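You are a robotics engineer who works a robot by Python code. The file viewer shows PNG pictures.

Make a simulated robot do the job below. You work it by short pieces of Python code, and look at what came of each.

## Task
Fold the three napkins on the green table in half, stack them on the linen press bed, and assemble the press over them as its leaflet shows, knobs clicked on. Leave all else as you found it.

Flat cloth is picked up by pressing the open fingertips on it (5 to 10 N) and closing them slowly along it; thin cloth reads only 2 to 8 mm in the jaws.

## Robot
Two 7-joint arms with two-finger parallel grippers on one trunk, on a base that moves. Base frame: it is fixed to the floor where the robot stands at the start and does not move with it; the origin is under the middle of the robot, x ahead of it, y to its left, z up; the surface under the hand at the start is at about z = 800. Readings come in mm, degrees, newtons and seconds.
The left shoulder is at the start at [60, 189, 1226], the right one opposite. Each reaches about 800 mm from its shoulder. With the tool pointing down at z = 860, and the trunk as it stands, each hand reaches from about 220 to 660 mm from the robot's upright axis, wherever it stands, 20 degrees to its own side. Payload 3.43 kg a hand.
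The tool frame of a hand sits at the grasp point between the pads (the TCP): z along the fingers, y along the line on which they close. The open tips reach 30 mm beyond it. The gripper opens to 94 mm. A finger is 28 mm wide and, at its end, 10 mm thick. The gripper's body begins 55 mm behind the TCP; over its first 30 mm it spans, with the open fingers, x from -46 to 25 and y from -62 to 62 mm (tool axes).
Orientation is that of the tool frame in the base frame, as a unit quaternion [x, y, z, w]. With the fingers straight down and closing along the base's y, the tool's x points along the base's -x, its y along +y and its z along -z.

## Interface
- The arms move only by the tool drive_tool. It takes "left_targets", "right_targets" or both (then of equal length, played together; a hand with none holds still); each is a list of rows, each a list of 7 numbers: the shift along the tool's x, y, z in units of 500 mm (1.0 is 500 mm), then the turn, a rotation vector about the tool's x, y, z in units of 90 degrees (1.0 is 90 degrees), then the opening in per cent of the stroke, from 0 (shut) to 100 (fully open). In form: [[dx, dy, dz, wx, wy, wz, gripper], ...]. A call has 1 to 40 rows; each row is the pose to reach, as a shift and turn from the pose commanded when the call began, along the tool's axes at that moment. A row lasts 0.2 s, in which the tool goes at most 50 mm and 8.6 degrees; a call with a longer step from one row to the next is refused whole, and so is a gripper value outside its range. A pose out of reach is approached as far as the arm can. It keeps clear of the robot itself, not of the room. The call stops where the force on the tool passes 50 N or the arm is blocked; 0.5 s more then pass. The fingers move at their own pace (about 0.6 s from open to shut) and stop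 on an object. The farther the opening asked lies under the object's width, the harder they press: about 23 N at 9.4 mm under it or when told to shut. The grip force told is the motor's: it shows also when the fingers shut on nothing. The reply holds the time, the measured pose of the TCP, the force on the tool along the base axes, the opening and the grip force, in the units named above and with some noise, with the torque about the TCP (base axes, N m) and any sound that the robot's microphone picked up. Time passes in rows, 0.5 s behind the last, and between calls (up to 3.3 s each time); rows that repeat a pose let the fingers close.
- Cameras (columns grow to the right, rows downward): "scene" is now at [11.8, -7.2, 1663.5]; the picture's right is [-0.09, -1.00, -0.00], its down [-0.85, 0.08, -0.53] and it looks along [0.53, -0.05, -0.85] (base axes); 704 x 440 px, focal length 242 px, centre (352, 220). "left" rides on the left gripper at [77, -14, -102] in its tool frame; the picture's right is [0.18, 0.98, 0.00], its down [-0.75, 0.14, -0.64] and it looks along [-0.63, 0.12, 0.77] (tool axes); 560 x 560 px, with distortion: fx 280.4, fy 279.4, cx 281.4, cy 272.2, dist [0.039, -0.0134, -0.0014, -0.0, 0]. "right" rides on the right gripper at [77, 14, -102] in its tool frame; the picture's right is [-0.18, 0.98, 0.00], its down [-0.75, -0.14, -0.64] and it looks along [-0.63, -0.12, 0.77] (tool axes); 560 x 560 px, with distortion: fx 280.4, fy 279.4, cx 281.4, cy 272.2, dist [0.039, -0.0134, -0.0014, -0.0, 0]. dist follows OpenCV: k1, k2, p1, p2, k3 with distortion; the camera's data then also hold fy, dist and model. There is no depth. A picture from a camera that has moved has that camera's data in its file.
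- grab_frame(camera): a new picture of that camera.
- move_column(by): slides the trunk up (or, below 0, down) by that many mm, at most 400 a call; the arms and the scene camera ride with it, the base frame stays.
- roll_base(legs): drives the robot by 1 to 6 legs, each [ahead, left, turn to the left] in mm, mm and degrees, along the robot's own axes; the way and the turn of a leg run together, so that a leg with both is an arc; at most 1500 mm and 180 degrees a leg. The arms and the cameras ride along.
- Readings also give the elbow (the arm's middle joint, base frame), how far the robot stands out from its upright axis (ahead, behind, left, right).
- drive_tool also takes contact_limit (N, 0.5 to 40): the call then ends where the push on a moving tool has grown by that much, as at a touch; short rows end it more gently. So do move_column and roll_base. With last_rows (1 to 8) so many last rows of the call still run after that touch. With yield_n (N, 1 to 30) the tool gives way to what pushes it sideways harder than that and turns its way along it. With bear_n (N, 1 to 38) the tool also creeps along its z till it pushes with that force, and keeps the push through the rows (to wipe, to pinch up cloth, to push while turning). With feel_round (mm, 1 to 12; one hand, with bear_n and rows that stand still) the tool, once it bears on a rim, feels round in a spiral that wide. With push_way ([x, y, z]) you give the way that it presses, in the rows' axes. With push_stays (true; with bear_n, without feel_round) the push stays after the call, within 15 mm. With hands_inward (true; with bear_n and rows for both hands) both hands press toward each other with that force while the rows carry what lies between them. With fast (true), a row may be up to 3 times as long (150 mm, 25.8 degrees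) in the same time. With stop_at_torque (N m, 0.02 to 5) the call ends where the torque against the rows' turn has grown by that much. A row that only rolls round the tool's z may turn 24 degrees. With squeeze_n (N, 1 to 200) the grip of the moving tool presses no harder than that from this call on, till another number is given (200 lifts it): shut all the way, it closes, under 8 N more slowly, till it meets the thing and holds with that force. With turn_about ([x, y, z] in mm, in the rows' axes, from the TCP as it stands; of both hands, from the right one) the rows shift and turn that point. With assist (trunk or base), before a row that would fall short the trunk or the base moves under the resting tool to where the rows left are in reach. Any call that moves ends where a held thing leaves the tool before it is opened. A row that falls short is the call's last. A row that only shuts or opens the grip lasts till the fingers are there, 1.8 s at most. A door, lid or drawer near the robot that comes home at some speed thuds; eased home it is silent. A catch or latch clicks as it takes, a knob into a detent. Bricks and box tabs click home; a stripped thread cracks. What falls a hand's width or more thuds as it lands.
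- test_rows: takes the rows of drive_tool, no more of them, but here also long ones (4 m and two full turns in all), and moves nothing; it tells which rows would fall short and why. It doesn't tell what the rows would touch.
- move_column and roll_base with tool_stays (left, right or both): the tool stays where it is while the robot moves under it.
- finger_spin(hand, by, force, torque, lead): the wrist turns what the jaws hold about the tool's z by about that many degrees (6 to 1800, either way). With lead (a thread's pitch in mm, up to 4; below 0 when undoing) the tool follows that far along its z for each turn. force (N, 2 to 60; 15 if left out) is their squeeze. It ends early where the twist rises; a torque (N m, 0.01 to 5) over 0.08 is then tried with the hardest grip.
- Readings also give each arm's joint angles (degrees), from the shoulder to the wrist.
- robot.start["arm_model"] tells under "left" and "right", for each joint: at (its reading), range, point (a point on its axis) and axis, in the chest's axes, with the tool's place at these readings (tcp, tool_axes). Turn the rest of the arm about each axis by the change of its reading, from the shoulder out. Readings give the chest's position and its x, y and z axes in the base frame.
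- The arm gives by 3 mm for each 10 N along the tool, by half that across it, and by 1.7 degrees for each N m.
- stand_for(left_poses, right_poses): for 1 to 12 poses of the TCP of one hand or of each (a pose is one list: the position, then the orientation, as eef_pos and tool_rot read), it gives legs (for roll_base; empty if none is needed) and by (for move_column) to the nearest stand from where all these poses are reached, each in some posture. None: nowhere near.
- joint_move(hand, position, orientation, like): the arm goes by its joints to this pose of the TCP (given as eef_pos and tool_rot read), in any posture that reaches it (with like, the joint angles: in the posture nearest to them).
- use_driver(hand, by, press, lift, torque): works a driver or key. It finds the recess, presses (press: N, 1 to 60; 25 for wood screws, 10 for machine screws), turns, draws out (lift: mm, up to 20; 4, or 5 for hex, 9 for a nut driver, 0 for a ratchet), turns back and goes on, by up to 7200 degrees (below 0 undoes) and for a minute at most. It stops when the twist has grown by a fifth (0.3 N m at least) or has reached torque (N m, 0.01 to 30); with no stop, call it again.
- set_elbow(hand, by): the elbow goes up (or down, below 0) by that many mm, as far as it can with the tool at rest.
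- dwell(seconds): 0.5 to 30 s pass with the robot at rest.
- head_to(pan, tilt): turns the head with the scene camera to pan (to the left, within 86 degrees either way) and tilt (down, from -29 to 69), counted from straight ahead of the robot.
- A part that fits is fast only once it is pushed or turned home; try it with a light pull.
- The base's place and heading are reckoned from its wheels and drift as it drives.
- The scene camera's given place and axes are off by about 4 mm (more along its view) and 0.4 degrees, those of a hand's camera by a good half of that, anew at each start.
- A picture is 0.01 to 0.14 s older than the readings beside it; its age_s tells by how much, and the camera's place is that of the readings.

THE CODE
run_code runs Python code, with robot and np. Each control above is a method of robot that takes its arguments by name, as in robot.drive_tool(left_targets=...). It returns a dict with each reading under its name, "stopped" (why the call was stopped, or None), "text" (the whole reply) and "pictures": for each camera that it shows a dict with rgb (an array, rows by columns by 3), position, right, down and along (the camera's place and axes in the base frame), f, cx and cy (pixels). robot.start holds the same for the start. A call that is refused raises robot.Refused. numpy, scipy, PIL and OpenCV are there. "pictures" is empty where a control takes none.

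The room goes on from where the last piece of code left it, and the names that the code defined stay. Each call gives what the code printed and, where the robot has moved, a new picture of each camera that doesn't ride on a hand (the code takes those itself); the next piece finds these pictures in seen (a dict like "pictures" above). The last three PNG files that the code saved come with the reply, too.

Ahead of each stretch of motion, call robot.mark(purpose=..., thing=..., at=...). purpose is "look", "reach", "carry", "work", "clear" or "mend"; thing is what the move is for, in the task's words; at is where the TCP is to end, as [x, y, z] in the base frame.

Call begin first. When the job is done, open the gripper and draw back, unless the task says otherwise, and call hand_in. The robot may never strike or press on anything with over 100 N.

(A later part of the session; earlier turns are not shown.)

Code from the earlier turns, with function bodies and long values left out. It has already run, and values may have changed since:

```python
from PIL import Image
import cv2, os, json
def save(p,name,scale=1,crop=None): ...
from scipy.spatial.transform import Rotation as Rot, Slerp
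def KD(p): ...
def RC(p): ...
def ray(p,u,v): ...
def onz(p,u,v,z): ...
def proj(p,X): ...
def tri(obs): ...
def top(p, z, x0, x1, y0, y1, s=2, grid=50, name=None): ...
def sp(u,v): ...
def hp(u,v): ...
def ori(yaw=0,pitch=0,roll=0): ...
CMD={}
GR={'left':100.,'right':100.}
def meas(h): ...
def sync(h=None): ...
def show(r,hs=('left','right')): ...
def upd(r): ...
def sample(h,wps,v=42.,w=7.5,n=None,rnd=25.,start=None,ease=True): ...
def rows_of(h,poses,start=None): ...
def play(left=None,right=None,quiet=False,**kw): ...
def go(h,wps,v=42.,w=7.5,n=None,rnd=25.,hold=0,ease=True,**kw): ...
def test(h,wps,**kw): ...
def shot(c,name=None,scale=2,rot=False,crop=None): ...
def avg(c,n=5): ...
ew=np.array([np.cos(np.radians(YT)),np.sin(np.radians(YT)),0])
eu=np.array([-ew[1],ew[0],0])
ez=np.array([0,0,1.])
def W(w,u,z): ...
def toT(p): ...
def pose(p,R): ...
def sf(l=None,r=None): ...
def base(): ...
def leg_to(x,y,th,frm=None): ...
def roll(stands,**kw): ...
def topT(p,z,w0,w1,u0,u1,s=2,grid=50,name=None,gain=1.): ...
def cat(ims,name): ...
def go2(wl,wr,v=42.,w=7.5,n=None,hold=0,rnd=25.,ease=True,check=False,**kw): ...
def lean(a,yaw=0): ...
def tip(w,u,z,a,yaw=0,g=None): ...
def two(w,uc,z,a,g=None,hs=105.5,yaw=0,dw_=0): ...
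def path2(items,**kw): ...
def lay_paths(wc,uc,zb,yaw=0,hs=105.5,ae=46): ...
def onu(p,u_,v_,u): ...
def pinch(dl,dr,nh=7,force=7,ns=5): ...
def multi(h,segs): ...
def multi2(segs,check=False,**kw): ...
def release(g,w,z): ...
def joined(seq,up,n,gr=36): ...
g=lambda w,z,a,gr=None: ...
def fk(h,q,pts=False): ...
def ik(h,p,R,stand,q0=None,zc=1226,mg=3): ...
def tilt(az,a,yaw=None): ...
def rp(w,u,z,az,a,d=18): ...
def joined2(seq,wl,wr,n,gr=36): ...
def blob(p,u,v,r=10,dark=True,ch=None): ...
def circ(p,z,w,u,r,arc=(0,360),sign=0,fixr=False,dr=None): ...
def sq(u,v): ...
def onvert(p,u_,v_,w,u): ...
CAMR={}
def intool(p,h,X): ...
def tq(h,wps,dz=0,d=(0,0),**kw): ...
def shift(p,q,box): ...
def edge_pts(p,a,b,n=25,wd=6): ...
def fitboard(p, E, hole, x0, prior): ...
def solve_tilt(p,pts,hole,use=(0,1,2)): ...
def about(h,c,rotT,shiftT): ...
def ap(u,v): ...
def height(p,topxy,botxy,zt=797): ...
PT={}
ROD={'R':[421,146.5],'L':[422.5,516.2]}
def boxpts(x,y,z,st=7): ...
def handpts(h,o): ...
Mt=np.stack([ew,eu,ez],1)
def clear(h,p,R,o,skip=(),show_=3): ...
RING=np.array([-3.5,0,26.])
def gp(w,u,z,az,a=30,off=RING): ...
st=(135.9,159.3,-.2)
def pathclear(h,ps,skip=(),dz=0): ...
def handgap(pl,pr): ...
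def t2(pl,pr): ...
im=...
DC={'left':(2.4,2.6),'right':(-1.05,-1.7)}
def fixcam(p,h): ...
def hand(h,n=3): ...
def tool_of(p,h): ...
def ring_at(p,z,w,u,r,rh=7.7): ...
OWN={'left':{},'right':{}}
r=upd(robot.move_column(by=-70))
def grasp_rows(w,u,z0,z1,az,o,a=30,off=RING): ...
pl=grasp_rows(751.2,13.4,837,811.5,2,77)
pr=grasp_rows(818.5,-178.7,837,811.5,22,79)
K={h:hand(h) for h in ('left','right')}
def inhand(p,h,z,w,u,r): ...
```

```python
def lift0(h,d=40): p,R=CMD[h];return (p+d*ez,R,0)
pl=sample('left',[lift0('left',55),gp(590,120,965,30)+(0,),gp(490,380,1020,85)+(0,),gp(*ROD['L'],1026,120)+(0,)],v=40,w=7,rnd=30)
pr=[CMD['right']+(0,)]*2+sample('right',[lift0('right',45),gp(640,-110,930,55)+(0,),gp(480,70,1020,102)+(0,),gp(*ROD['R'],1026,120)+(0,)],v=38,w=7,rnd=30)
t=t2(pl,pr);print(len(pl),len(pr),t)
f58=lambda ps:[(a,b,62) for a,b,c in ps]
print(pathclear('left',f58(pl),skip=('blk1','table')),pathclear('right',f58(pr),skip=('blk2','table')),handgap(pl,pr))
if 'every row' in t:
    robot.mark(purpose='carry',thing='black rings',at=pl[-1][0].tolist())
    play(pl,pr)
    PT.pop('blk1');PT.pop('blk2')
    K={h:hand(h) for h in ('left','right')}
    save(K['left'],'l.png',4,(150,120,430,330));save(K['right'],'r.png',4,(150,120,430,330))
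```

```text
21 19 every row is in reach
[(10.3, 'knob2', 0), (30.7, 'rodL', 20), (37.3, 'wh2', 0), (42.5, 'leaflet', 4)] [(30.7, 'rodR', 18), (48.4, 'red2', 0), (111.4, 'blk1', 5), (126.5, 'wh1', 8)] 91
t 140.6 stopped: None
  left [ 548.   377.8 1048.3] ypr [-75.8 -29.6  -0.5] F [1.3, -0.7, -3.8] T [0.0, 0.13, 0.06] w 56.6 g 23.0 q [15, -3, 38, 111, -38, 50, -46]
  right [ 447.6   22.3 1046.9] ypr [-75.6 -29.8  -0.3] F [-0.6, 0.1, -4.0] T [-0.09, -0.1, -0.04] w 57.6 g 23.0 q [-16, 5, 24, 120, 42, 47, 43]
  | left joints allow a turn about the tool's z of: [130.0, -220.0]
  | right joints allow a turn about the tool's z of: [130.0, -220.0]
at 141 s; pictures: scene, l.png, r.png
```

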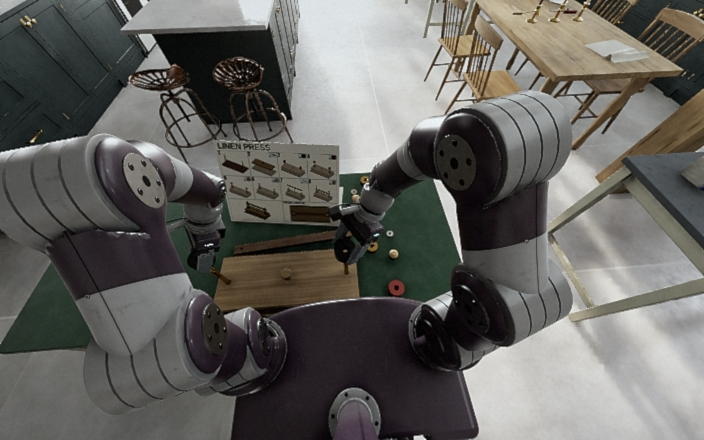

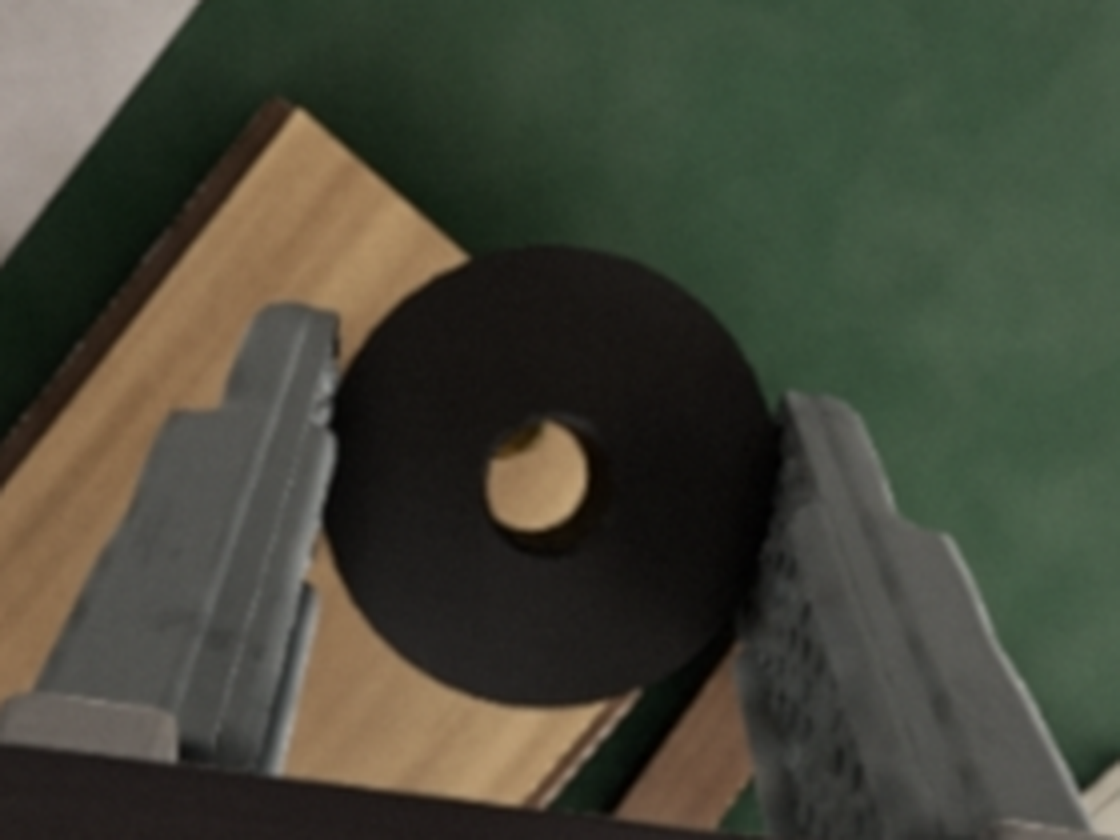

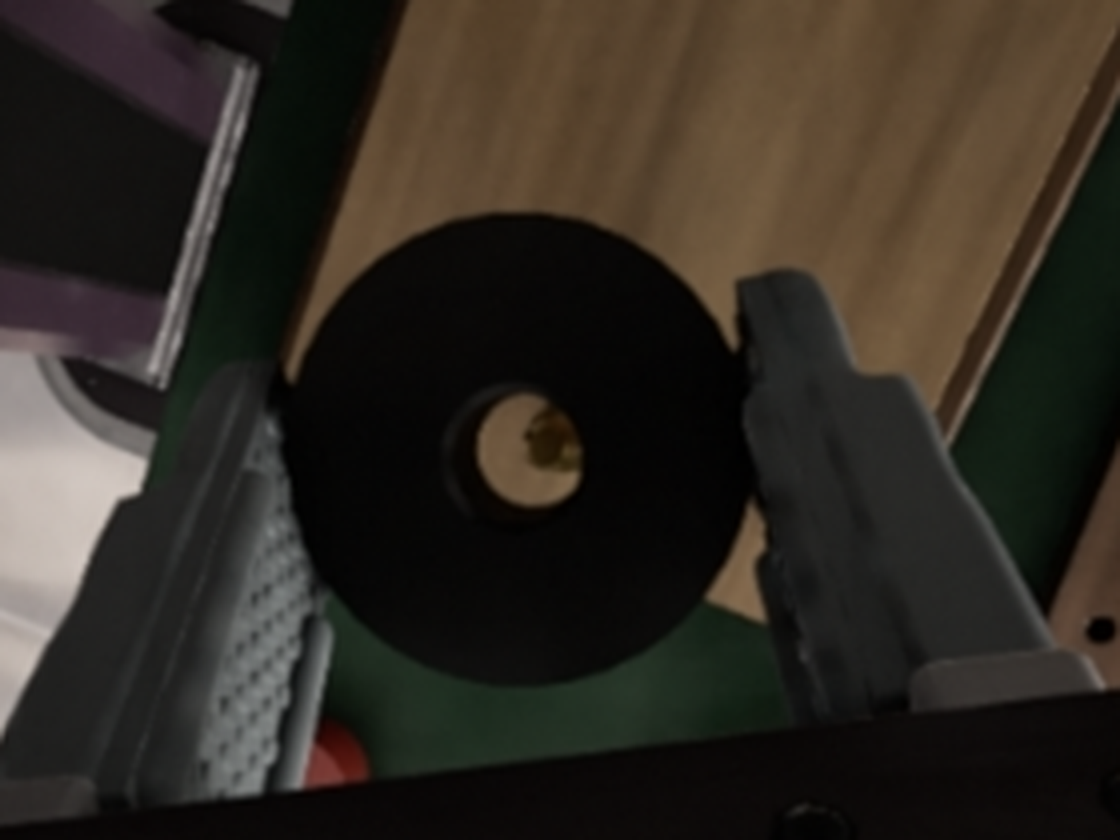

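```python
K={h:hand(h,6) for h in ('left','right')}
def drawc(im,p,zv,w1,u1,s,w,u,z,r,col):
    a=np.linspace(0,6.284,60);X=(w+r*np.cos(a))[:,None]*ew+(u+r*np.sin(a))[:,None]*eu+z*ez
    o=np.array(p['position']);X=o+(X-o)*((zv-o[2])/(z-o[2]));Q=X@Mt
    pts=np.stack([(u1-Q[:,1])*s,(w1-Q[:,0])*s],1);cv2.polylines(im,[(pts*8).astype(np.int32)],True,col,1,cv2.LINE_AA,3)
def holeview(p,h,rod,ringtop,hh=22,rh=7.7,half=16,s=22,gain=2.,ztip=1000.5):
    t,R=tool_of(p,h);c=toT(t+R.apply(ringtop));w,u=rod
    im=topT(p,ztip,w-half,w+half,u-half,u+half,s,grid=5,gain=gain)
    for z,r,col in [(ztip,3.8,(0,255,0)),(958,7,(0,160,255)),(856,7,(255,0,255))]: drawc(im,p,ztip,w+half,u+half,s,w,u,z,r,col)
    drawc(im,p,ztip,w+half,u+half,s,c[0],c[1],c[2],rh,(255,0,0));drawc(im,p,ztip,w+half,u+half,s,c[0],c[1],c[2]-hh,rh,(255,120,0))
    print(h,'ring top',c,'cam',toT(p['position']))
    return im
RT={'left':np.array([1.3,.5,18.2]),'right':np.array([2.1,-.5,15.9])}
cat([holeview(K['left'],'left',ROD['L'],RT['left']),holeview(K['right'],'right',ROD['R'],RT['right'])],'t.png')
```

```text
left ring top [ 423.6  518.5 1033.8] cam [ 404.9  517.3 1175.1]
right ring top [ 421.8  147.9 1033.9] cam [ 432.9  159.6 1173.6]
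at 141 s; pictures: t.png
```

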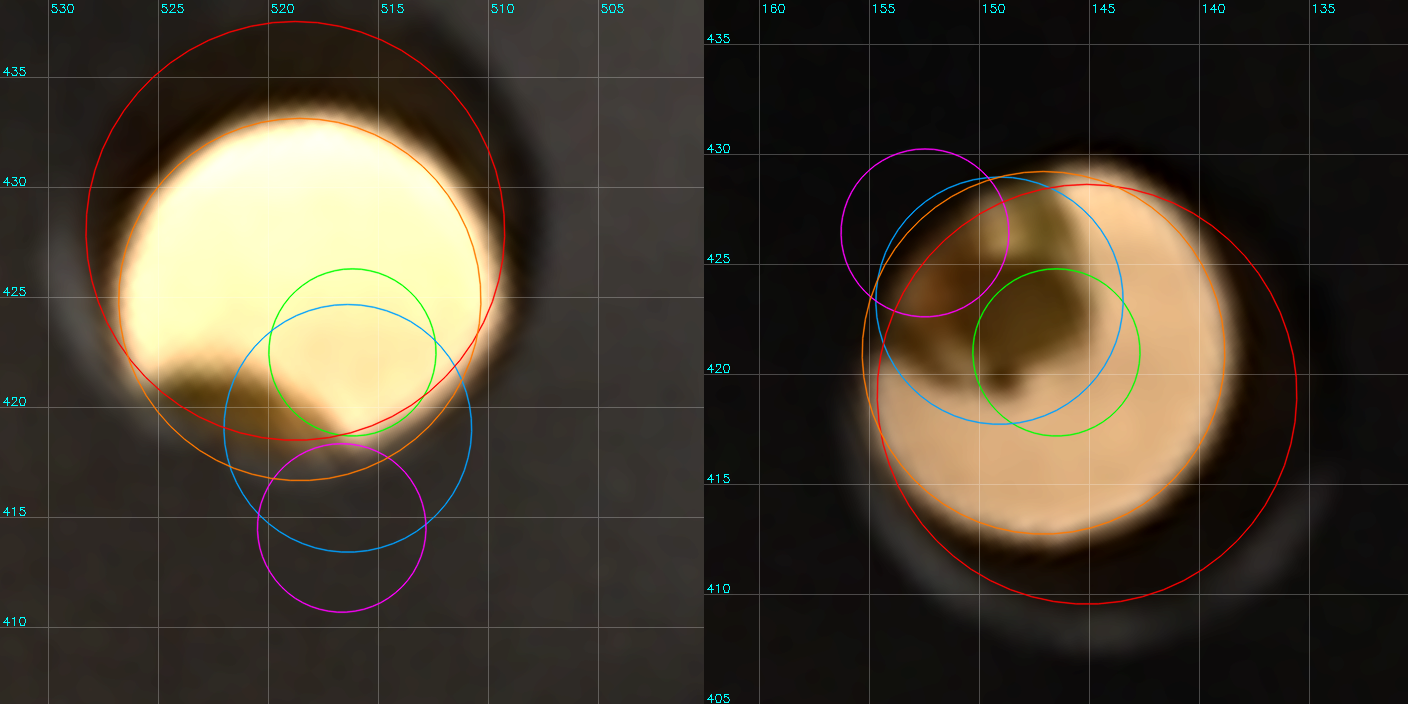

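```python
PIN={'left':np.array([417.9,522.4]),'right':np.array([422.5,148.4])}
def ringpos(p,h): t,R=tool_of(p,h);return toT(t+R.apply(RT[h]))
def corr(h,p): c=ringpos(p,h);return W(*(PIN[h]-c[:2]),0)
def downrows(h,d,dzs,g_=0): p,R=CMD[h];return [(p+d-z*ez,R,g_) for z in dzs]
robot.mark(purpose='carry',thing='black rings',at=gp(*PIN['left'],875,120)[0].tolist())
play(downrows('left',corr('left',K['left']),(0,3,12,24,34)),downrows('right',corr('right',K['right']),(0,3,12,24,34)))
K={h:hand(h,4) for h in ('left','right')}
cat([holeview(K[h],h,PIN[h],RT[h],gain=1.5) for h in K],'t.png')
```

```text
t 142.1 stopped: None
  left [ 542.7  383.  1014.3] ypr [-75.7 -29.6  -0.3] F [1.5, -1.1, -4.1] T [0.06, 0.16, 0.06] w 56.6 g 22.5 q [16, 2, 38, 114, -44, 44, -40]
  right [ 447.9   21.6 1012.9] ypr [-75.6 -29.8  -0.3] F [-0.4, -0.2, -3.9] T [-0.08, -0.05, -0.02] w 57.6 g 23.0 q [-16, 7, 30, 118, 46, 42, 38]
  | left joints allow a turn about the tool's z of: [140.0, -220.0]
  | right joints allow a turn about the tool's z of: [140.0, -220.0]
left ring top [ 417.3  522.1 1000.1] cam [ 398.4  520.8 1141.3]
right ring top [ 422.   147.5 1000. ] cam [ 433.3  159.2 1139.7]
at 142 s; pictures: scene, t.png
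```

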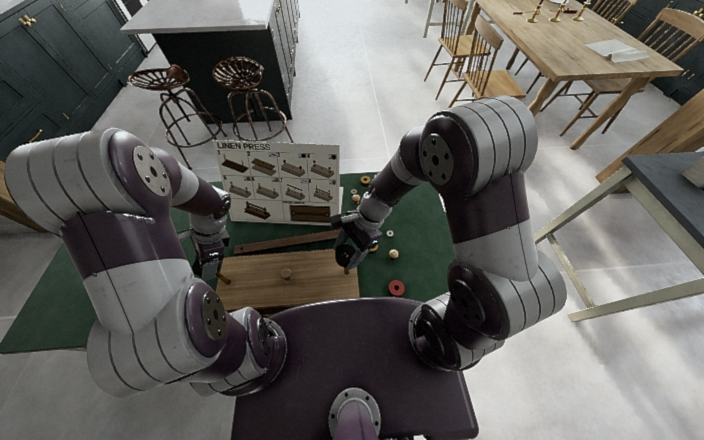

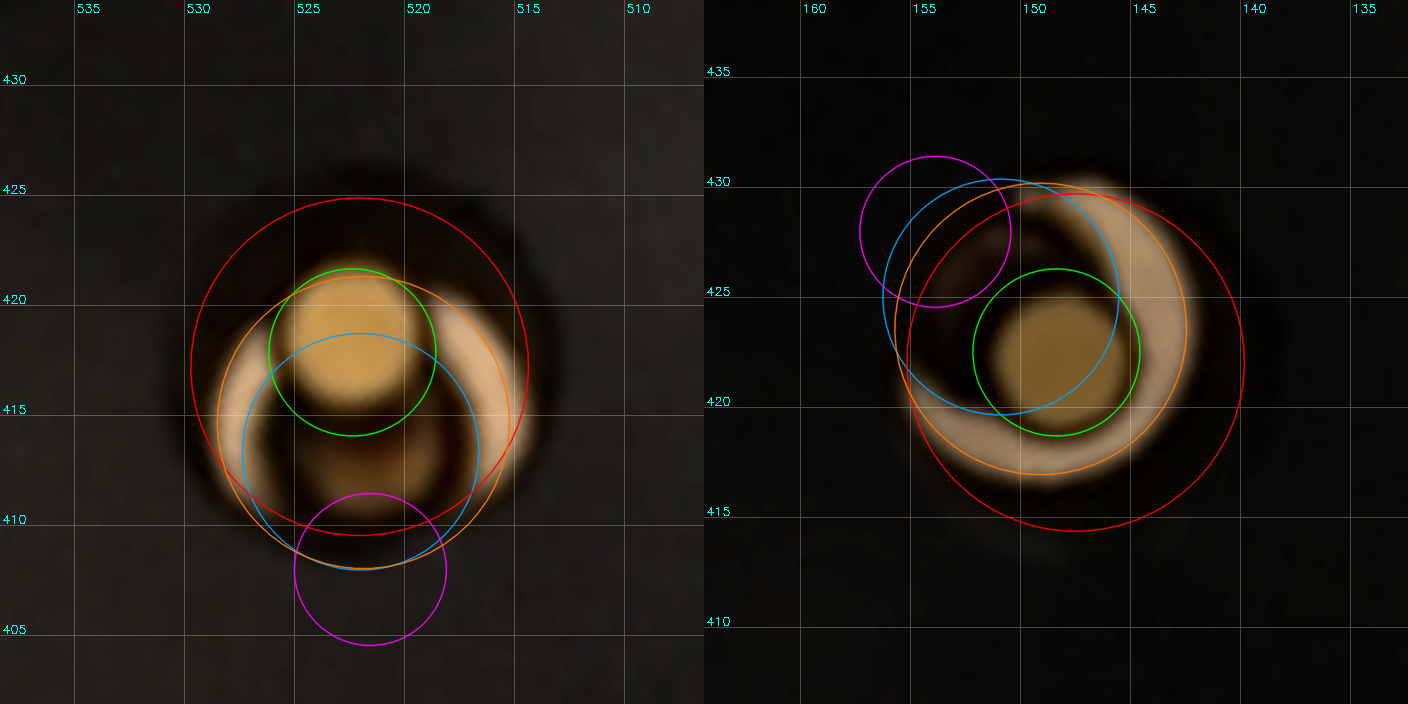

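```python
PIN={'left':np.array([418.8,522.4]),'right':np.array([422.2,148.1])}
r=play(downrows('left',W(1.5,.7,0),(4,10,16,22,28)),downrows('right',W(.2,.8,0),(4,10,16,22,28)),contact_limit=8)
if not r['stopped']:
    zs=(12,30,48,66,78,84)
    r=play(downrows('left',0,zs),downrows('right',0,zs))
K={h:hand(h,2) for h in ('left','right')};Sx=avg('scene',4)
for h in K: print(ringpos(K[h],h),toT(K[h]['position']))
im=np.array(Image.fromarray(Sx['rgb']).crop((150,200,420,330)).resize((1620,780),Image.LANCZOS))
for h in K:
    q=proj(Sx,K[h]['position'])[0];cv2.circle(im,(int((q[0]-150+.5)*6),int((q[1]-200+.5)*6)),4,(255,0,0),-1)
Image.fromarray(im).save('s.png')
cat([K['left']['rgb'],K['right']['rgb']],'t.png')
```

```text
t 143.8 stopped: None
  left [544.8 383.3 985.7] ypr [-75.7 -29.6  -0.3] F [1.4, -1.0, -4.0] T [0.04, 0.15, 0.06] w 56.6 g 22.9 q [16, 4, 43, 110, -47, 41, -35]
  right [448.6  22.6 985.3] ypr [-75.5 -29.8  -0.3] F [-0.9, 0.1, -3.8] T [-0.12, -0.15, -0.07] w 57.6 g 22.9 q [-16, 12, 31, 117, 50, 39, 31]
  | left joints allow a turn about the tool's z of: [140.0, -220.0]
  | right joints allow a turn about the tool's z of: [140.0, -220.0]
t 145.4 stopped: None
  left [544.1 383.1 902.7] ypr [-75.8 -29.6  -0.4] F [1.4, -1.1, -3.9] T [0.04, 0.14, 0.06] w 56.6 g 23.3 q [16, 14, 54, 100, -59, 34, -20]
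  right [449.1  22.8 901.1] ypr [-75.5 -29.8  -0.3] F [-1.2, -0.5, -3.5] T [-0.05, -0.18, -0.07] w 57.6 g 22.5 q [-16, 22, 43, 107, 64, 33, 15]
  | left joints allow a turn about the tool's z of: [170.0, -210.0]
  | right joints allow a turn about the tool's z of: [170.0, -210.0]
[418.8 522.5 888.2] [ 400.   521.3 1029.5]
[423.1 149.  888.4] [ 434.4  160.7 1028.1]
at 145 s; pictures: scene, s.png, t.png
```

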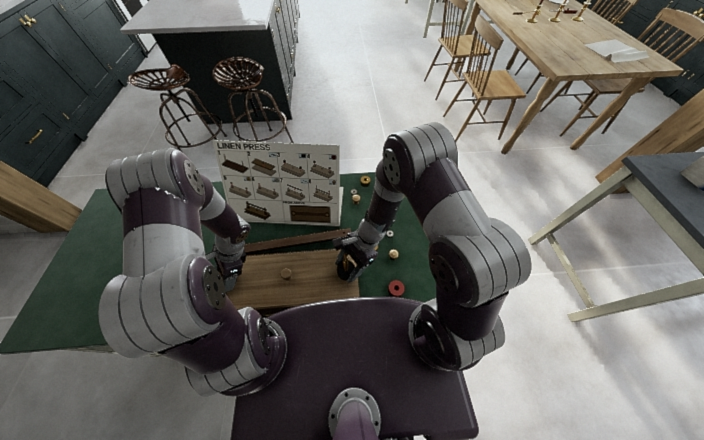

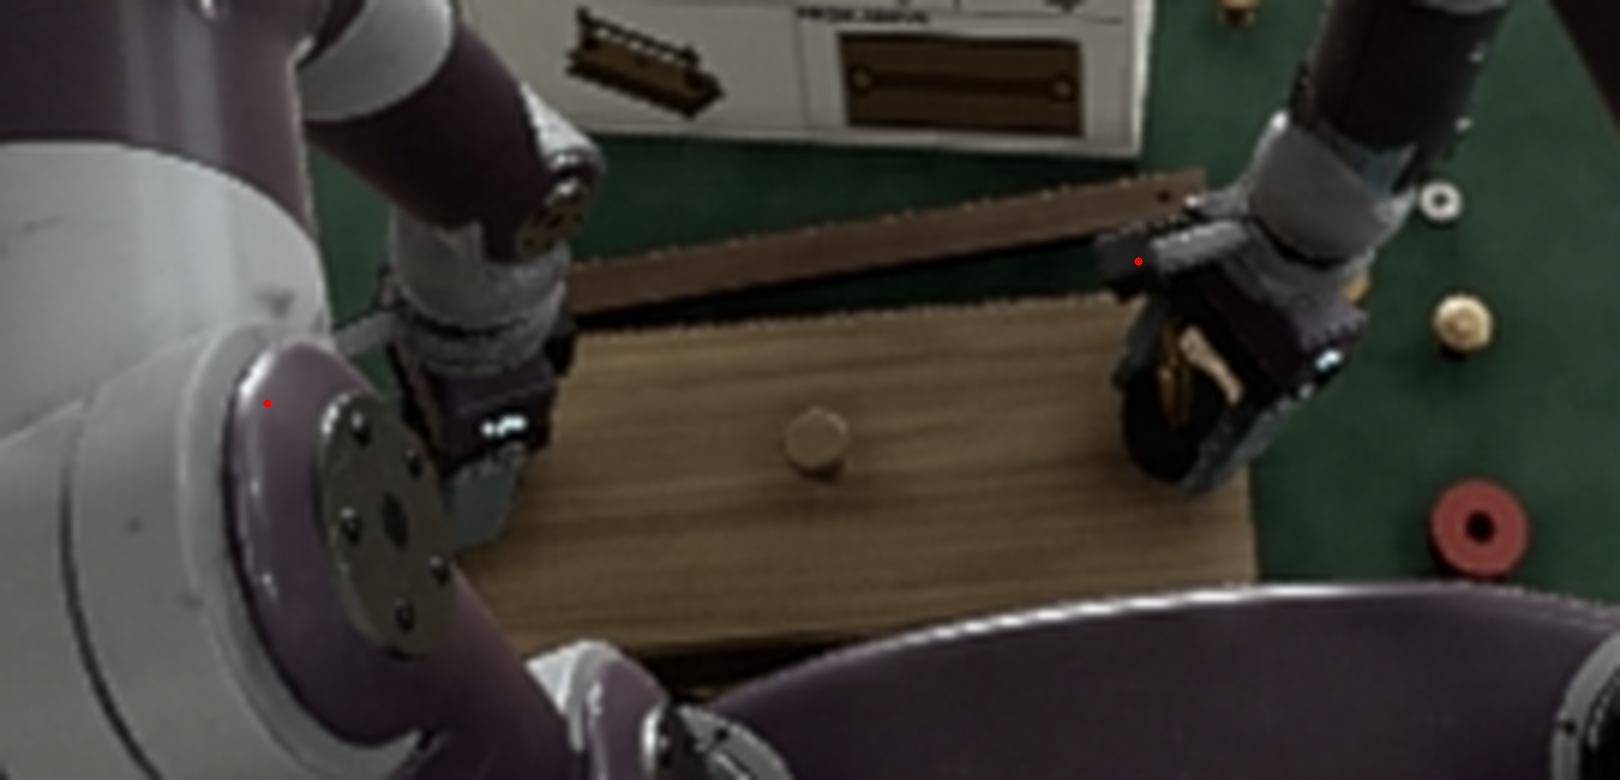

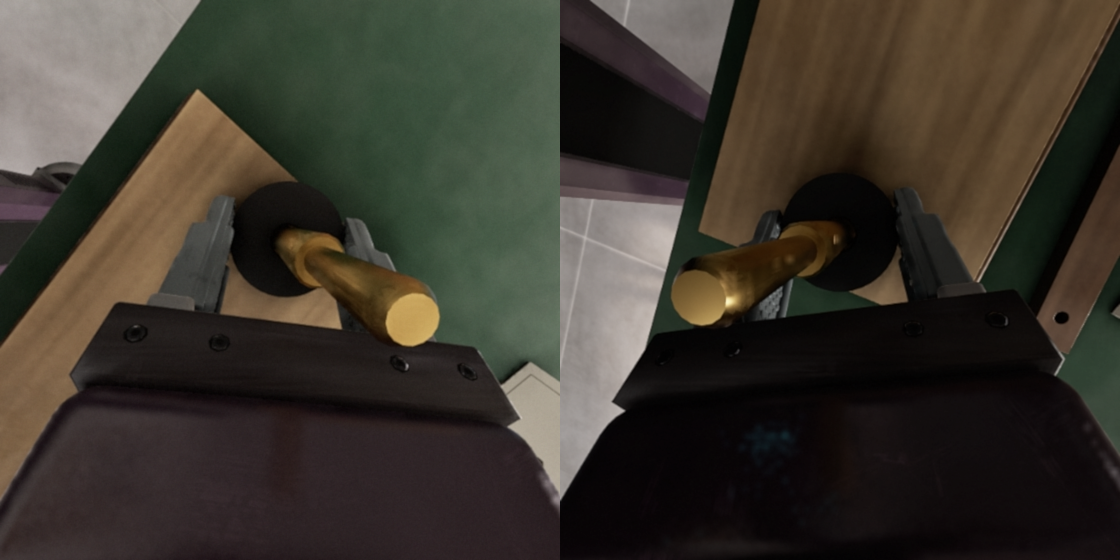

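```python
def letgo(h,dz,o):
    p,R=CMD[h];p=p-dz*ez;z=R.apply([0,0,1.])
    return [(p,R,0),(p,R,o),(p-8*z,R,o),(p-35*z,R,o)]
def cont(h,rows,wps,**k):
    g0=GR[h];GR[h]=rows[-1][2];out=rows+sample(h,wps,start=rows[-1][:2],**k);GR[h]=g0;return out
def vp(w,u,z,az,a,g_): return gp(w,u,z,az,a)+(g_,)
PT['stackR']=[421,146.5,29.5,879];PT['stackL']=[421,519,29.5,879]
lg_l,lg_r=letgo('left',7,74),letgo('right',7,74)
pr=cont('right',lg_r,[vp(470,70,945,112,30,74),vp(650,-40,925,62,30,72),vp(843.3,-69.1,900,25,30,70),vp(843.3,-69.1,842,25,30,70)],v=42,w=8,rnd=30)
pl=cont('left',lg_l,[vp(470,450,965,125,22,74),vp(520,300,990,160,0,72),vp(515,140,950,200,20,70),vp(440,20,900,198,30,70),vp(366,-5,880,195,30,70),vp(366,-5,842,195,30,70)],v=40,w=7,rnd=30)
print(len(pl),len(pr),t2(pl,pr))
print(pathclear('left',pl[3:],skip=('table',)),pathclear('right',pr[3:],skip=('table',)),handgap(pl,pr))
```

```text
27 20 every row is in reach
[(12.4, 'red1', 23), (18.7, 'stackL', 0), (23.3, 'rodL', 0), (32.0, 'rodR', 17)] [(14.1, 'red2', 16), (19.4, 'stackR', 0), (26.3, 'rodR', 0), (38.6, 'board', 0)] 166
at 145 s; pictures: scene
```

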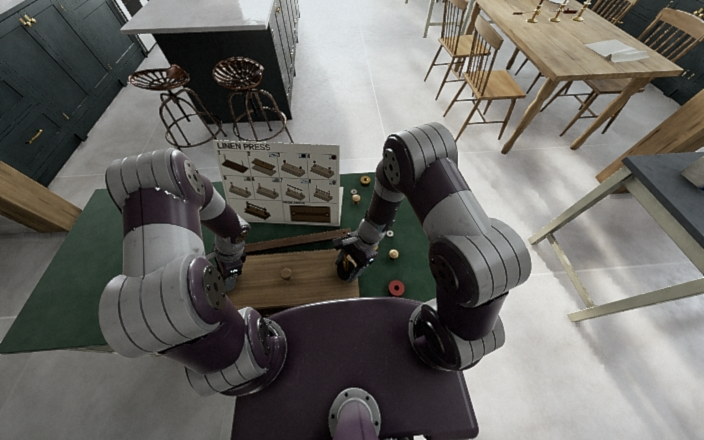

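```python
robot.mark(purpose='clear',thing='black rings',at=lg_r[-1][0].tolist())
def play_marked(pl,pr,k,thing,at):
    # first k rows let go, the rest reaches for the next thing
    r=play(pl[:k] if pl else None,pr[:k] if pr else None,quiet=True)
    if r['stopped']: show(r);return r
    robot.mark(purpose='reach',thing=thing,at=list(map(float,at)))
    return play(pl[k:] if pl else None,pr[k:] if pr else None)
play_marked(pl,pr,2,'red rings',pr[-1][0])
K={h:hand(h) for h in ('left','right')}
for h,a_ in (('left',(366,-5,25.2)),('right',(843.3,-69.1,25.2))): print(h,ring_at(K[h],821,*a_))
cat([K['left']['rgb'],K['right']['rgb']],'t.png')
```

```text
t 152.1 stopped: None
  left [ 361.8 -101.3  867.9] ypr [ -0.8 -30.2  -0.3] F [0.1, 0.8, 0.4] T [-0.12, 0.02, 0.04] w 66.6 g 0.0 q [-49, 45, 32, 77, 39, 46, 32]
  right [ 784.8 -290.9  864.6] ypr [-170.   -30.     0.4] F [-0.8, -0.1, 0.9] T [-0.02, -0.05, -0.01] w 66.6 g 0.0 q [9, 77, 2, 51, 35, 29, 118]
  | left joints allow a turn about the tool's z of: [210.0, -140.0]
  | right joints allow a turn about the tool's z of: [50.0, -300.0]
left (array([366. ,  -3.4,  25. ]), array([366.3,  -3.8,   7.6]))
right (array([842.5, -70.2,  25. ]), array([842.7, -70.3,   7.6]))
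at 152 s; pictures: scene, t.png
```

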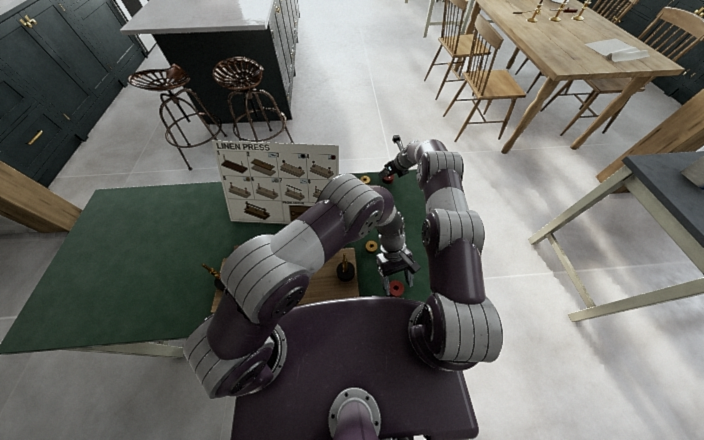

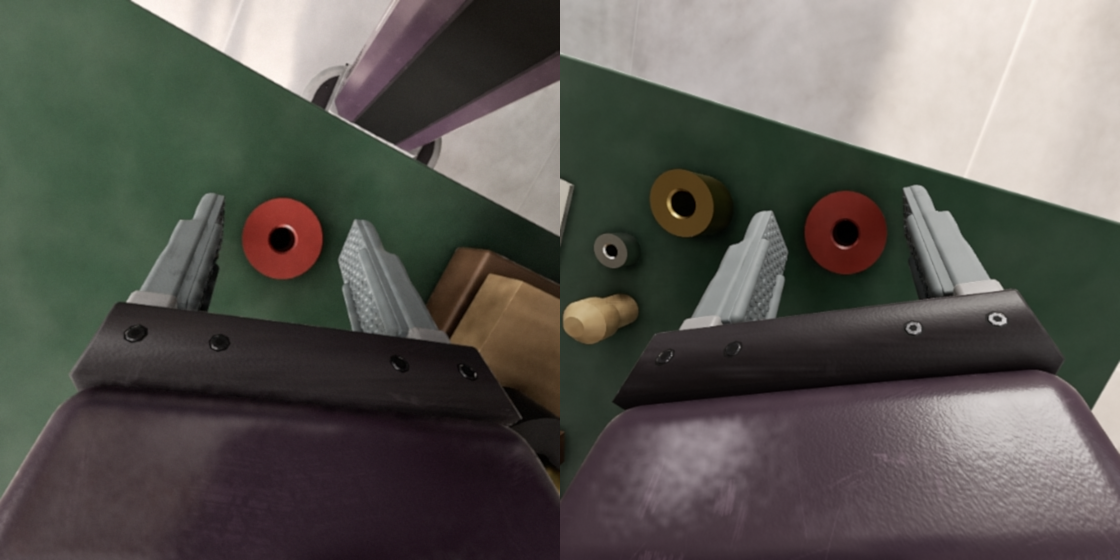

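```python
RK={h:K[h] for h in K}
pl=grasp_rows(366,-3.4,842,812,195,70);pr=grasp_rows(842.5,-70.2,842,811.5,25,70)
robot.mark(purpose='reach',thing='red rings',at=pr[-1][0].tolist())
r=play(pl,pr)
K={h:hand(h) for h in ('left','right')}
for h,a_ in (('left',(366,-3.4,25)),('right',(842.5,-70.2,25))):
    c,hc,x=inhand(K[h],h,821,*a_);RT[h]=intool(K[h],h,W(c[0],c[1],821));print(h,c,hc,RT[h])
PT.pop('red1');PT.pop('red2')
def over(h,z,az,a=30,pin=None):
    R=tilt(az,a);pin=PIN[h] if pin is None else pin
    return W(*pin,z)-R.apply(RT[h]),R,0
pl=sample('left',[lift0('left',50),vp(470,50,925,205,30,0),vp(520,170,965,238,30,0),vp(505,350,1015,270,30,0),vp(450,480,1028,294,30,0),over('left',1036,300,pin=(420,519))],v=38,w=7,rnd=25)
pr=[CMD['right']+(0,)]*4+sample('right',[lift0('right',45),vp(650,-60,930,58,30,0),vp(480,70,1020,102,30,0),over('right',1036,120)],v=38,w=7,rnd=30)
t=t2(pl,pr);print(len(pl),len(pr),t)
f58=lambda ps:[(a,b,54) for a,b,c in ps]
print(pathclear('left',f58(pl),skip=('table',)),pathclear('right',f58(pr),skip=('table',)),handgap(pl,pr))
ringclear=lambda h,ps:min((np.hypot(*(toT(p+R.apply(RT[h]))[:2]-np.array(v)))-33 if toT(p+R.apply(RT[h]))[2]<1028 else 99) for p,R,_ in ps for v in ROD.values())
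print(ringclear('left',pl),ringclear('right',pr))
```

```text
t 154.4 stopped: None
  left [362.2 -99.7 837.6] ypr [ -0.7 -30.3  -0.3] F [0.5, 0.1, 0.7] T [-0.14, 0.04, 0.07] w 47.4 g 23.4 q [-49, 49, 33, 74, 40, 45, 30]
  right [ 784.5 -291.9  834. ] ypr [-170.1  -30.     0.3] F [-2.2, 0.2, 1.7] T [-0.06, -0.07, -0.01] w 48.6 g 22.8 q [9, 83, 1, 46, 35, 28, 118]
  | left joints allow a turn about the tool's z of: [210.0, -140.0]
  | right joints allow a turn about the tool's z of: [50.0, -300.0]
left [365.5  -2.2  25. ] [365.6  -2.3   7.7] [-0.2  0.6 20. ]
right [842.2 -70.7  25. ] [842.4 -70.8   7.7] [ 1.2 -0.7 15.5]
21 21 every row is in reach
[(27.6, 'rodL', 19), (35.9, 'rodR', 7), (40.4, 'stackR', 0), (41.7, 'board', 0)] [(24.5, 'rodR', 20), (44.2, 'yel2', 0), (112.9, 'knob2', 7), (116.2, 'wh2', 0)] 172
48.712816284943074 90.20964610616129
at 154 s; pictures: scene
```

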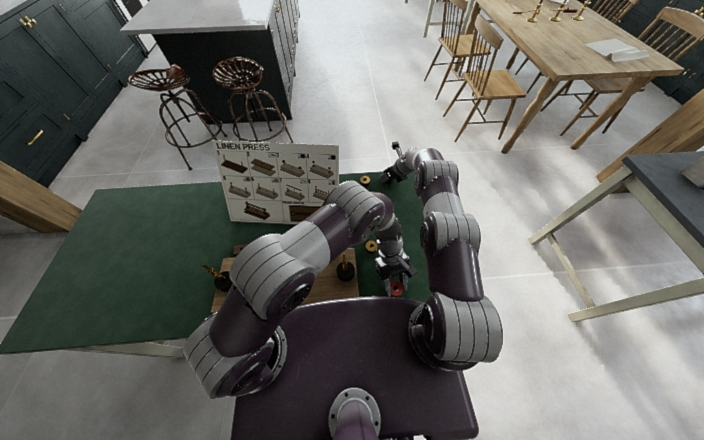

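```python
robot.mark(purpose='carry',thing='red rings',at=pl[-1][0].tolist())
play(pl,pr)
K={h:hand(h,5) for h in ('left','right')}
cat([holeview(K['left'],'left',(420,519),RT['left'],gain=1.4),holeview(K['right'],'right',PIN['right'],RT['right'],gain=1.4)],'t.png')
cat([K['left']['rgb'],K['right']['rgb']],'s.png')
```

```text
t 159.8 stopped: None
  left [ 542.3  400.9 1051.4] ypr [104.5 -30.1   0.3] F [-1.0, 1.9, -3.8] T [-0.24, -0.12, 0.03] w 47.4 g 22.5 q [58, 11, 20, 115, 33, 54, 37]
  right [ 449.6   24.8 1046.2] ypr [-75.6 -29.9   0.2] F [-0.8, -0.3, -2.7] T [-0.03, -0.11, -0.04] w 48.6 g 23.2 q [-17, -10, 50, 104, 39, 51, 48]
  | left joints allow a turn about the tool's z of: [210.0, -130.0]
  | right joints allow a turn about the tool's z of: [130.0, -220.0]
left ring top [ 421.4  521.3 1034.8] cam [ 440.6  524.  1178.3]
right ring top [ 423.3  150.  1033. ] cam [ 433.6  162.  1173. ]
at 160 s; pictures: scene, t.png, s.png
```

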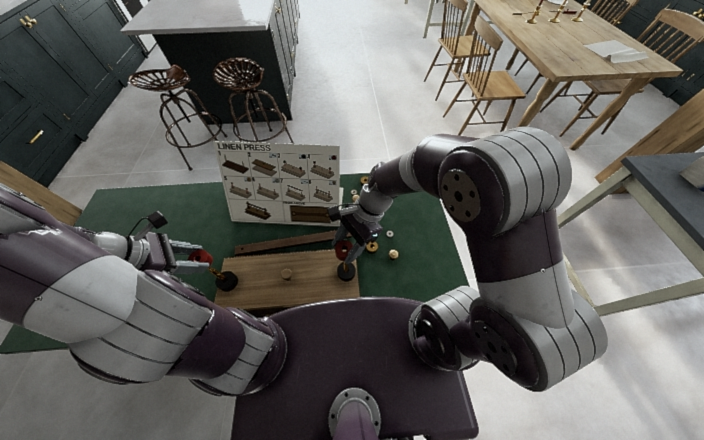

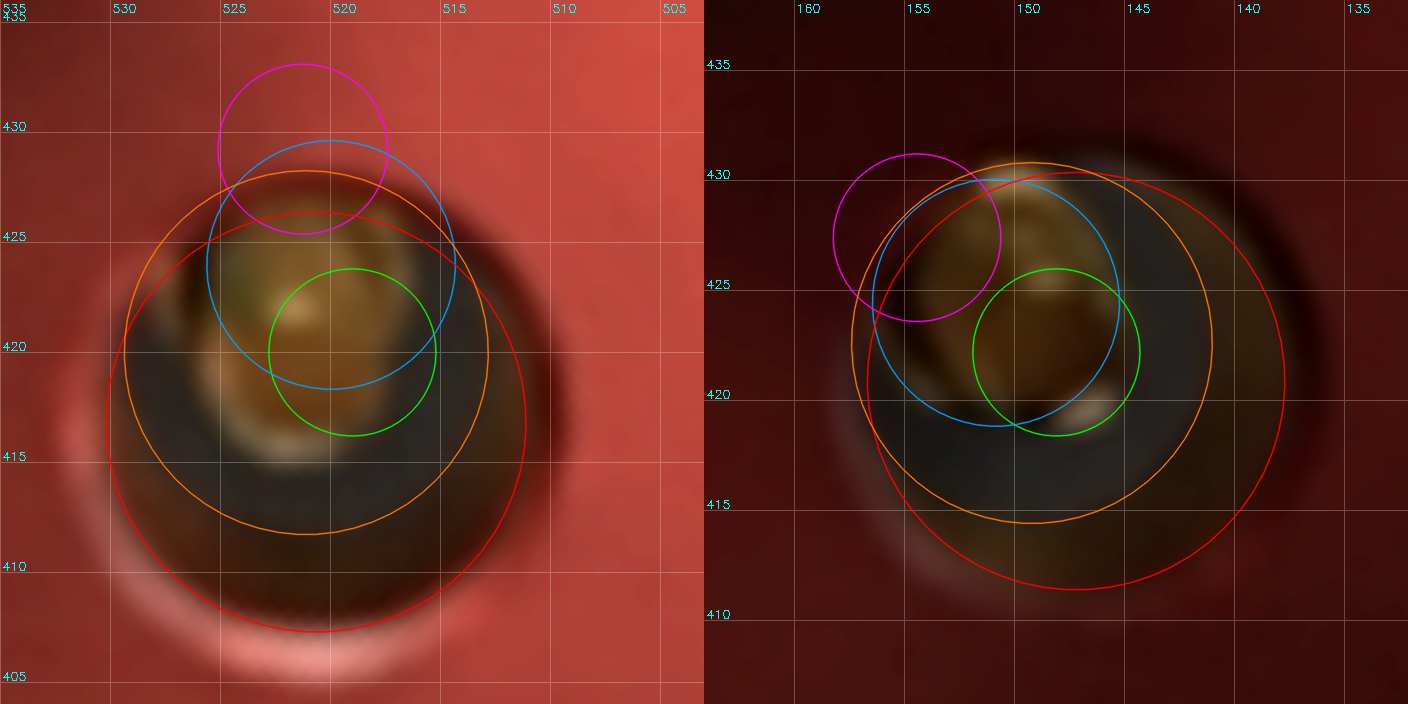

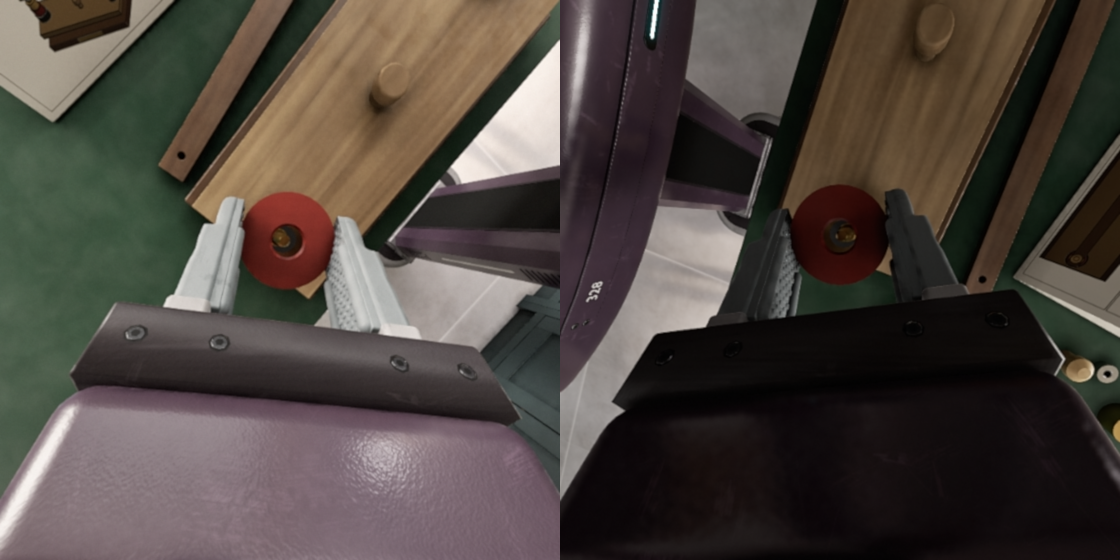

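```python
PINB={'left':np.array([418.9,521.8]),'right':np.array([422.2,148.3])}
dl=W(*(PINB['left']-ringpos(K['left'],'left')[:2]),0);dr=W(*(PINB['right']-ringpos(K['right'],'right')[:2]),0)
r=play(downrows('left',dl,(2,12,28,42,48)),downrows('right',dr,(2,12,27,41,46)),quiet=True)
r=play(downrows('left',0,(5,10,15)),downrows('right',0,(5,10,15)),contact_limit=8)
if not r['stopped']:
    r=play(downrows('left',0,(12,30,48,60,65)),downrows('right',0,(12,30,48,60,65)),quiet=True)
    r=play(downrows('left',0,(3,6,9,12)),downrows('right',0,(3,6,9,12)),contact_limit=2.5)
K={h:hand(h,2) for h in ('left','right')}
for h in K: print(ringpos(K[h],h))
cat([K['left']['rgb'],K['right']['rgb']],'t.png')
```

```text
t 162.8 stopped: None
  left [538.9 401.2 988.3] ypr [104.5 -30.1   0.3] F [-0.9, 1.8, -3.6] T [-0.2, -0.1, 0.02] w 47.4 g 23.4 q [59, 17, 28, 113, 38, 45, 28]
  right [448.3  23.5 984.5] ypr [-75.6 -29.9   0.2] F [-0.8, -0.1, -2.1] T [-0.11, -0.13, -0.06] w 48.6 g 23.3 q [-16, 1, 49, 106, 47, 42, 36]
  | left joints allow a turn about the tool's z of: [210.0, -140.0]
  | right joints allow a turn about the tool's z of: [140.0, -220.0]
t 165.3 stopped: stopped in row 3 (right hand): the force on the tool changed by as much as was asked; the commanded pose now lies on the row's line, as far along as the tool got
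  left [538.8 400.7 921.1] ypr [104.5 -30.1   0.3] F [-0.8, 2.0, -3.7] T [-0.23, -0.1, 0.01] w 47.4 g 22.6 q [59, 26, 34, 107, 46, 38, 19]
  right [448.3  23.4 917.8] ypr [-75.4 -29.9   0. ] F [-0.9, 0.2, -2.3] T [-0.12, -0.15, -0.05] w 48.6 g 23.3 q [-16, 10, 58, 98, 56, 36, 25]
  | left joints allow a turn about the tool's z of: [200.0, -160.0]
  | right joints allow a turn about the tool's z of: [160.0, -210.0]
  | stopped in row 3 (right hand): the force on the tool changed by as much as was asked; the commanded pose now lies on the row's line, as far along as the tool got
[418.2 520.2 904.5]
[422.5 148.5 904.5]
at 165 s; pictures: scene, t.png
```

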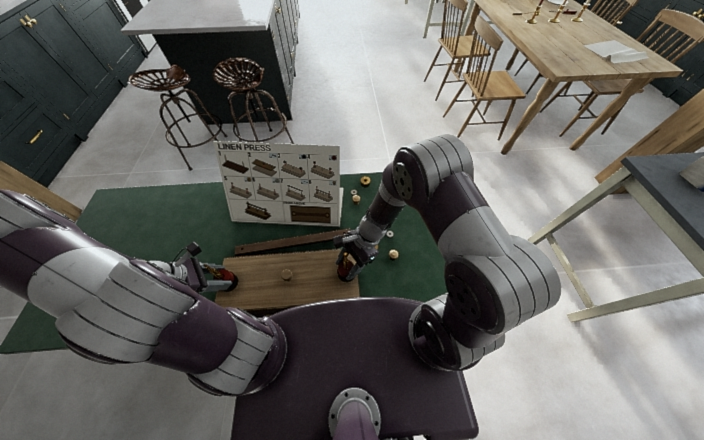

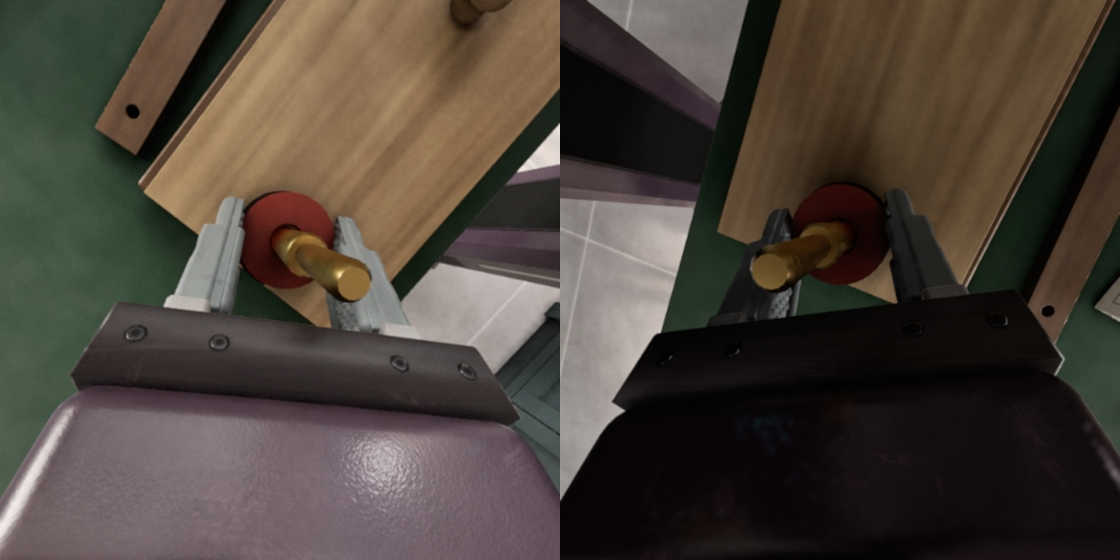

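```python
PT['stackR']=[421,146.5,29.5,881];PT['stackL']=[421,519,29.5,881];PT['stackR2']=[421,146.5,25,903];PT['stackL2']=[421,519,25,903]
lg_l,lg_r=letgo('left',1,66),letgo('right',1,66)
pr=cont('right',lg_r,[vp(475,70,960,112,30,64),vp(660,-10,930,70,30,62),vp(832.5,32.7,895,40,30,60),vp(832.5,32.7,842,40,30,60)],v=42,w=8,rnd=30)
pl=cont('left',lg_l,[vp(410,560,1000,300,30,64),vp(470,500,1030,290,27,64),vp(520,330,990,265,28,62),vp(530,150,930,238,30,60),vp(521,56,880,226,30,60),vp(521,56,842,225,30,60)],v=40,w=7,rnd=25)
print(len(pl),len(pr),t2(pl,pr))
print(pathclear('left',pl[3:],skip=('table',)),pathclear('right',pr[3:],skip=('table',)),handgap(pl,pr))
pl2=cont('left',lg_l,[vp(440,575,945,298,30,64),vp(505,520,960,285,30,64),vp(525,330,950,262,30,62),vp(530,150,915,238,30,60),vp(521,56,875,226,30,60),vp(521,56,842,225,30,60)],v=40,w=7,rnd=25)
print(len(pl2),t2(pl2,pr),pathclear('left',pl2[3:],skip=('table',)),handgap(pl2,pr))
print(clear('left',*gp(521,56,812,225),57,skip=('yel1','table')))
```

```text
23 18 every row is in reach
[(8.6, 'board', 19), (9.2, 'rodL', 4), (12.6, 'yel1', 19), (20.6, 'stackL2', 0)] [(12.8, 'yel2', 14), (16.2, 'stackR2', 0), (22.3, 'rodR', 0), (33.9, 'stackR', 0)] 108
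22 every row is in reach [(7.3, 'rodL', 3), (8.6, 'board', 18), (12.6, 'yel1', 18), (20.6, 'stackL2', 0)] 108
[(-1.6, 'board'), (44.8, 'wh1'), (47.4, 'bar')]
at 165 s; pictures: scene
```

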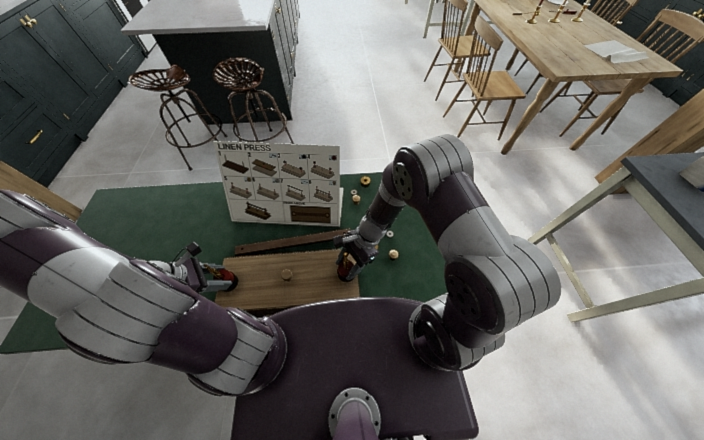

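```python
_clear=clear
def clear(h,p,R,o,skip=(),show_=3):
    Q=(R.apply(handpts(h,o))+p)@Mt
    if h=='left': Q=Q-np.array([-1,5,0])     # left arm's told places lie about 5 mm left of the map
    D={}
    def cyl(w,u,r,z1):
        a=np.hypot(Q[:,0]-w,Q[:,1]-u)-r;b=Q[:,2]-z1;return np.where((a<0)&(b<0),np.maximum(a,b),np.hypot(np.maximum(a,0),np.maximum(b,0))).min()
    def box(c,ax,hf):
        q=np.abs((Q-c)@np.array(ax).T)-hf;return (np.linalg.norm(np.maximum(q,0),axis=1)+np.minimum(q.max(1),0)).min()
    for n,v in PT.items(): D[n]=cyl(*v)
    for n,v in ROD.items(): D['rod'+n]=min(cyl(*v,7,958),cyl(*v,4,1001))
    D['table']=Q[:,2].min()-798.5
    D['bed']=box(np.array([422,331,813]),np.eye(3),np.array([102,220,15]))
    D['board']=box(np.array([422,331,848]),np.eye(3),np.array([88,219,11]));D['bknob']=cyl(422,331,16,895)
    a=np.radians(-7.5);e1=np.array([-np.sin(a),np.cos(a),0]);n_=np.array([np.cos(a),np.sin(a),0]);up=n_*np.sin(np.radians(24))+np.array([0,0,np.cos(np.radians(24))])
    D['leaflet']=box(np.array([628,155,797])+e1*210+up*158,[e1,up,np.cross(e1,up)],np.array([210,158,4]))
    D['leaffoot']=box(np.array([628,155,800])+e1*210+n_*95,[e1,n_,[0,0,1]],np.array([210,95,3]))
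    D['bar']=box(np.array([573,329,806]),[[np.cos(.088),np.sin(.088),0],[-np.sin(.088),np.cos(.088),0],[0,0,1]],np.array([16,208,9]))
    return sorted([(round(float(v),1),k) for k,v in D.items() if k not in skip])[:show_]
for az in (195,205,215,225,235): print(az,clear('left',*gp(521,56,812,az),56,skip=('yel1','table')),ik('left',*gp(521,56,812,az),st,zc=1156)[0].round())
pl=cont('left',lg_l,[vp(392,575,975,300,30,64),vp(470,600,985,296,30,64),vp(525,510,980,283,30,64),vp(530,330,955,258,30,62),vp(535,150,920,230,30,60),vp(521,56,875,216,30,60),vp(521,56,842,215,30,60)],v=44,w=7,rnd=25)
print(len(pl),t2(pl,pr),pathclear('left',pl[3:],skip=('table',)),handgap(pl,pr))
pl1=cont('left',lg_l,[vp(405,555,1025,300,28,64),vp(470,500,1030,290,27,64),vp(525,330,980,260,29,62),vp(535,150,920,230,30,60),vp(521,56,875,216,30,60),vp(521,56,842,215,30,60)],v=42,w=7,rnd=20)
print(len(pl1),t2(pl1,pr),pathclear('left',pl1[3:],skip=('table',)),handgap(pl1,pr))
```

```text
195 [(12.4, 'bed'), (17.1, 'board'), (30.1, 'knob1')] [-31.  77. -12.  83.  27.  52.  27.]
205 [(10.0, 'bed'), (15.4, 'board'), (35.2, 'knob1')] [-30.  77. -12.  84.  31.  52.  32.]
215 [(10.4, 'bed'), (11.9, 'board'), (40.3, 'wh1')] [-28.  63.  16.  69.  35.  52.  37.]
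225 [(6.7, 'board'), (12.1, 'bed'), (40.9, 'wh1')] [-28.  56.  28.  66.  40.  48.  41.]
235 [(2.7, 'board'), (15.4, 'bed'), (39.4, 'wh1')] [-27.  52.  30.  71.  48.  42.  42.]
23 left hand would fall short: row 8 (row 8: joint 6 at its end (1 is at the shoulder); short by 3.0 mm and 0.0 degrees; another posture of the arm reaches the last pose; with assist the robot looks for a place from which the rows are in reach) [(12.1, 'board', 19), (13.3, 'yel1', 19), (17.7, 'stackL2', 0), (21.2, 'rodL', 0)] 97
22 every row is in reach [(12.1, 'board', 18), (13.3, 'yel1', 18), (17.7, 'stackL2', 0), (20.6, 'rodL', 4)] 97
at 165 s; pictures: scene
```

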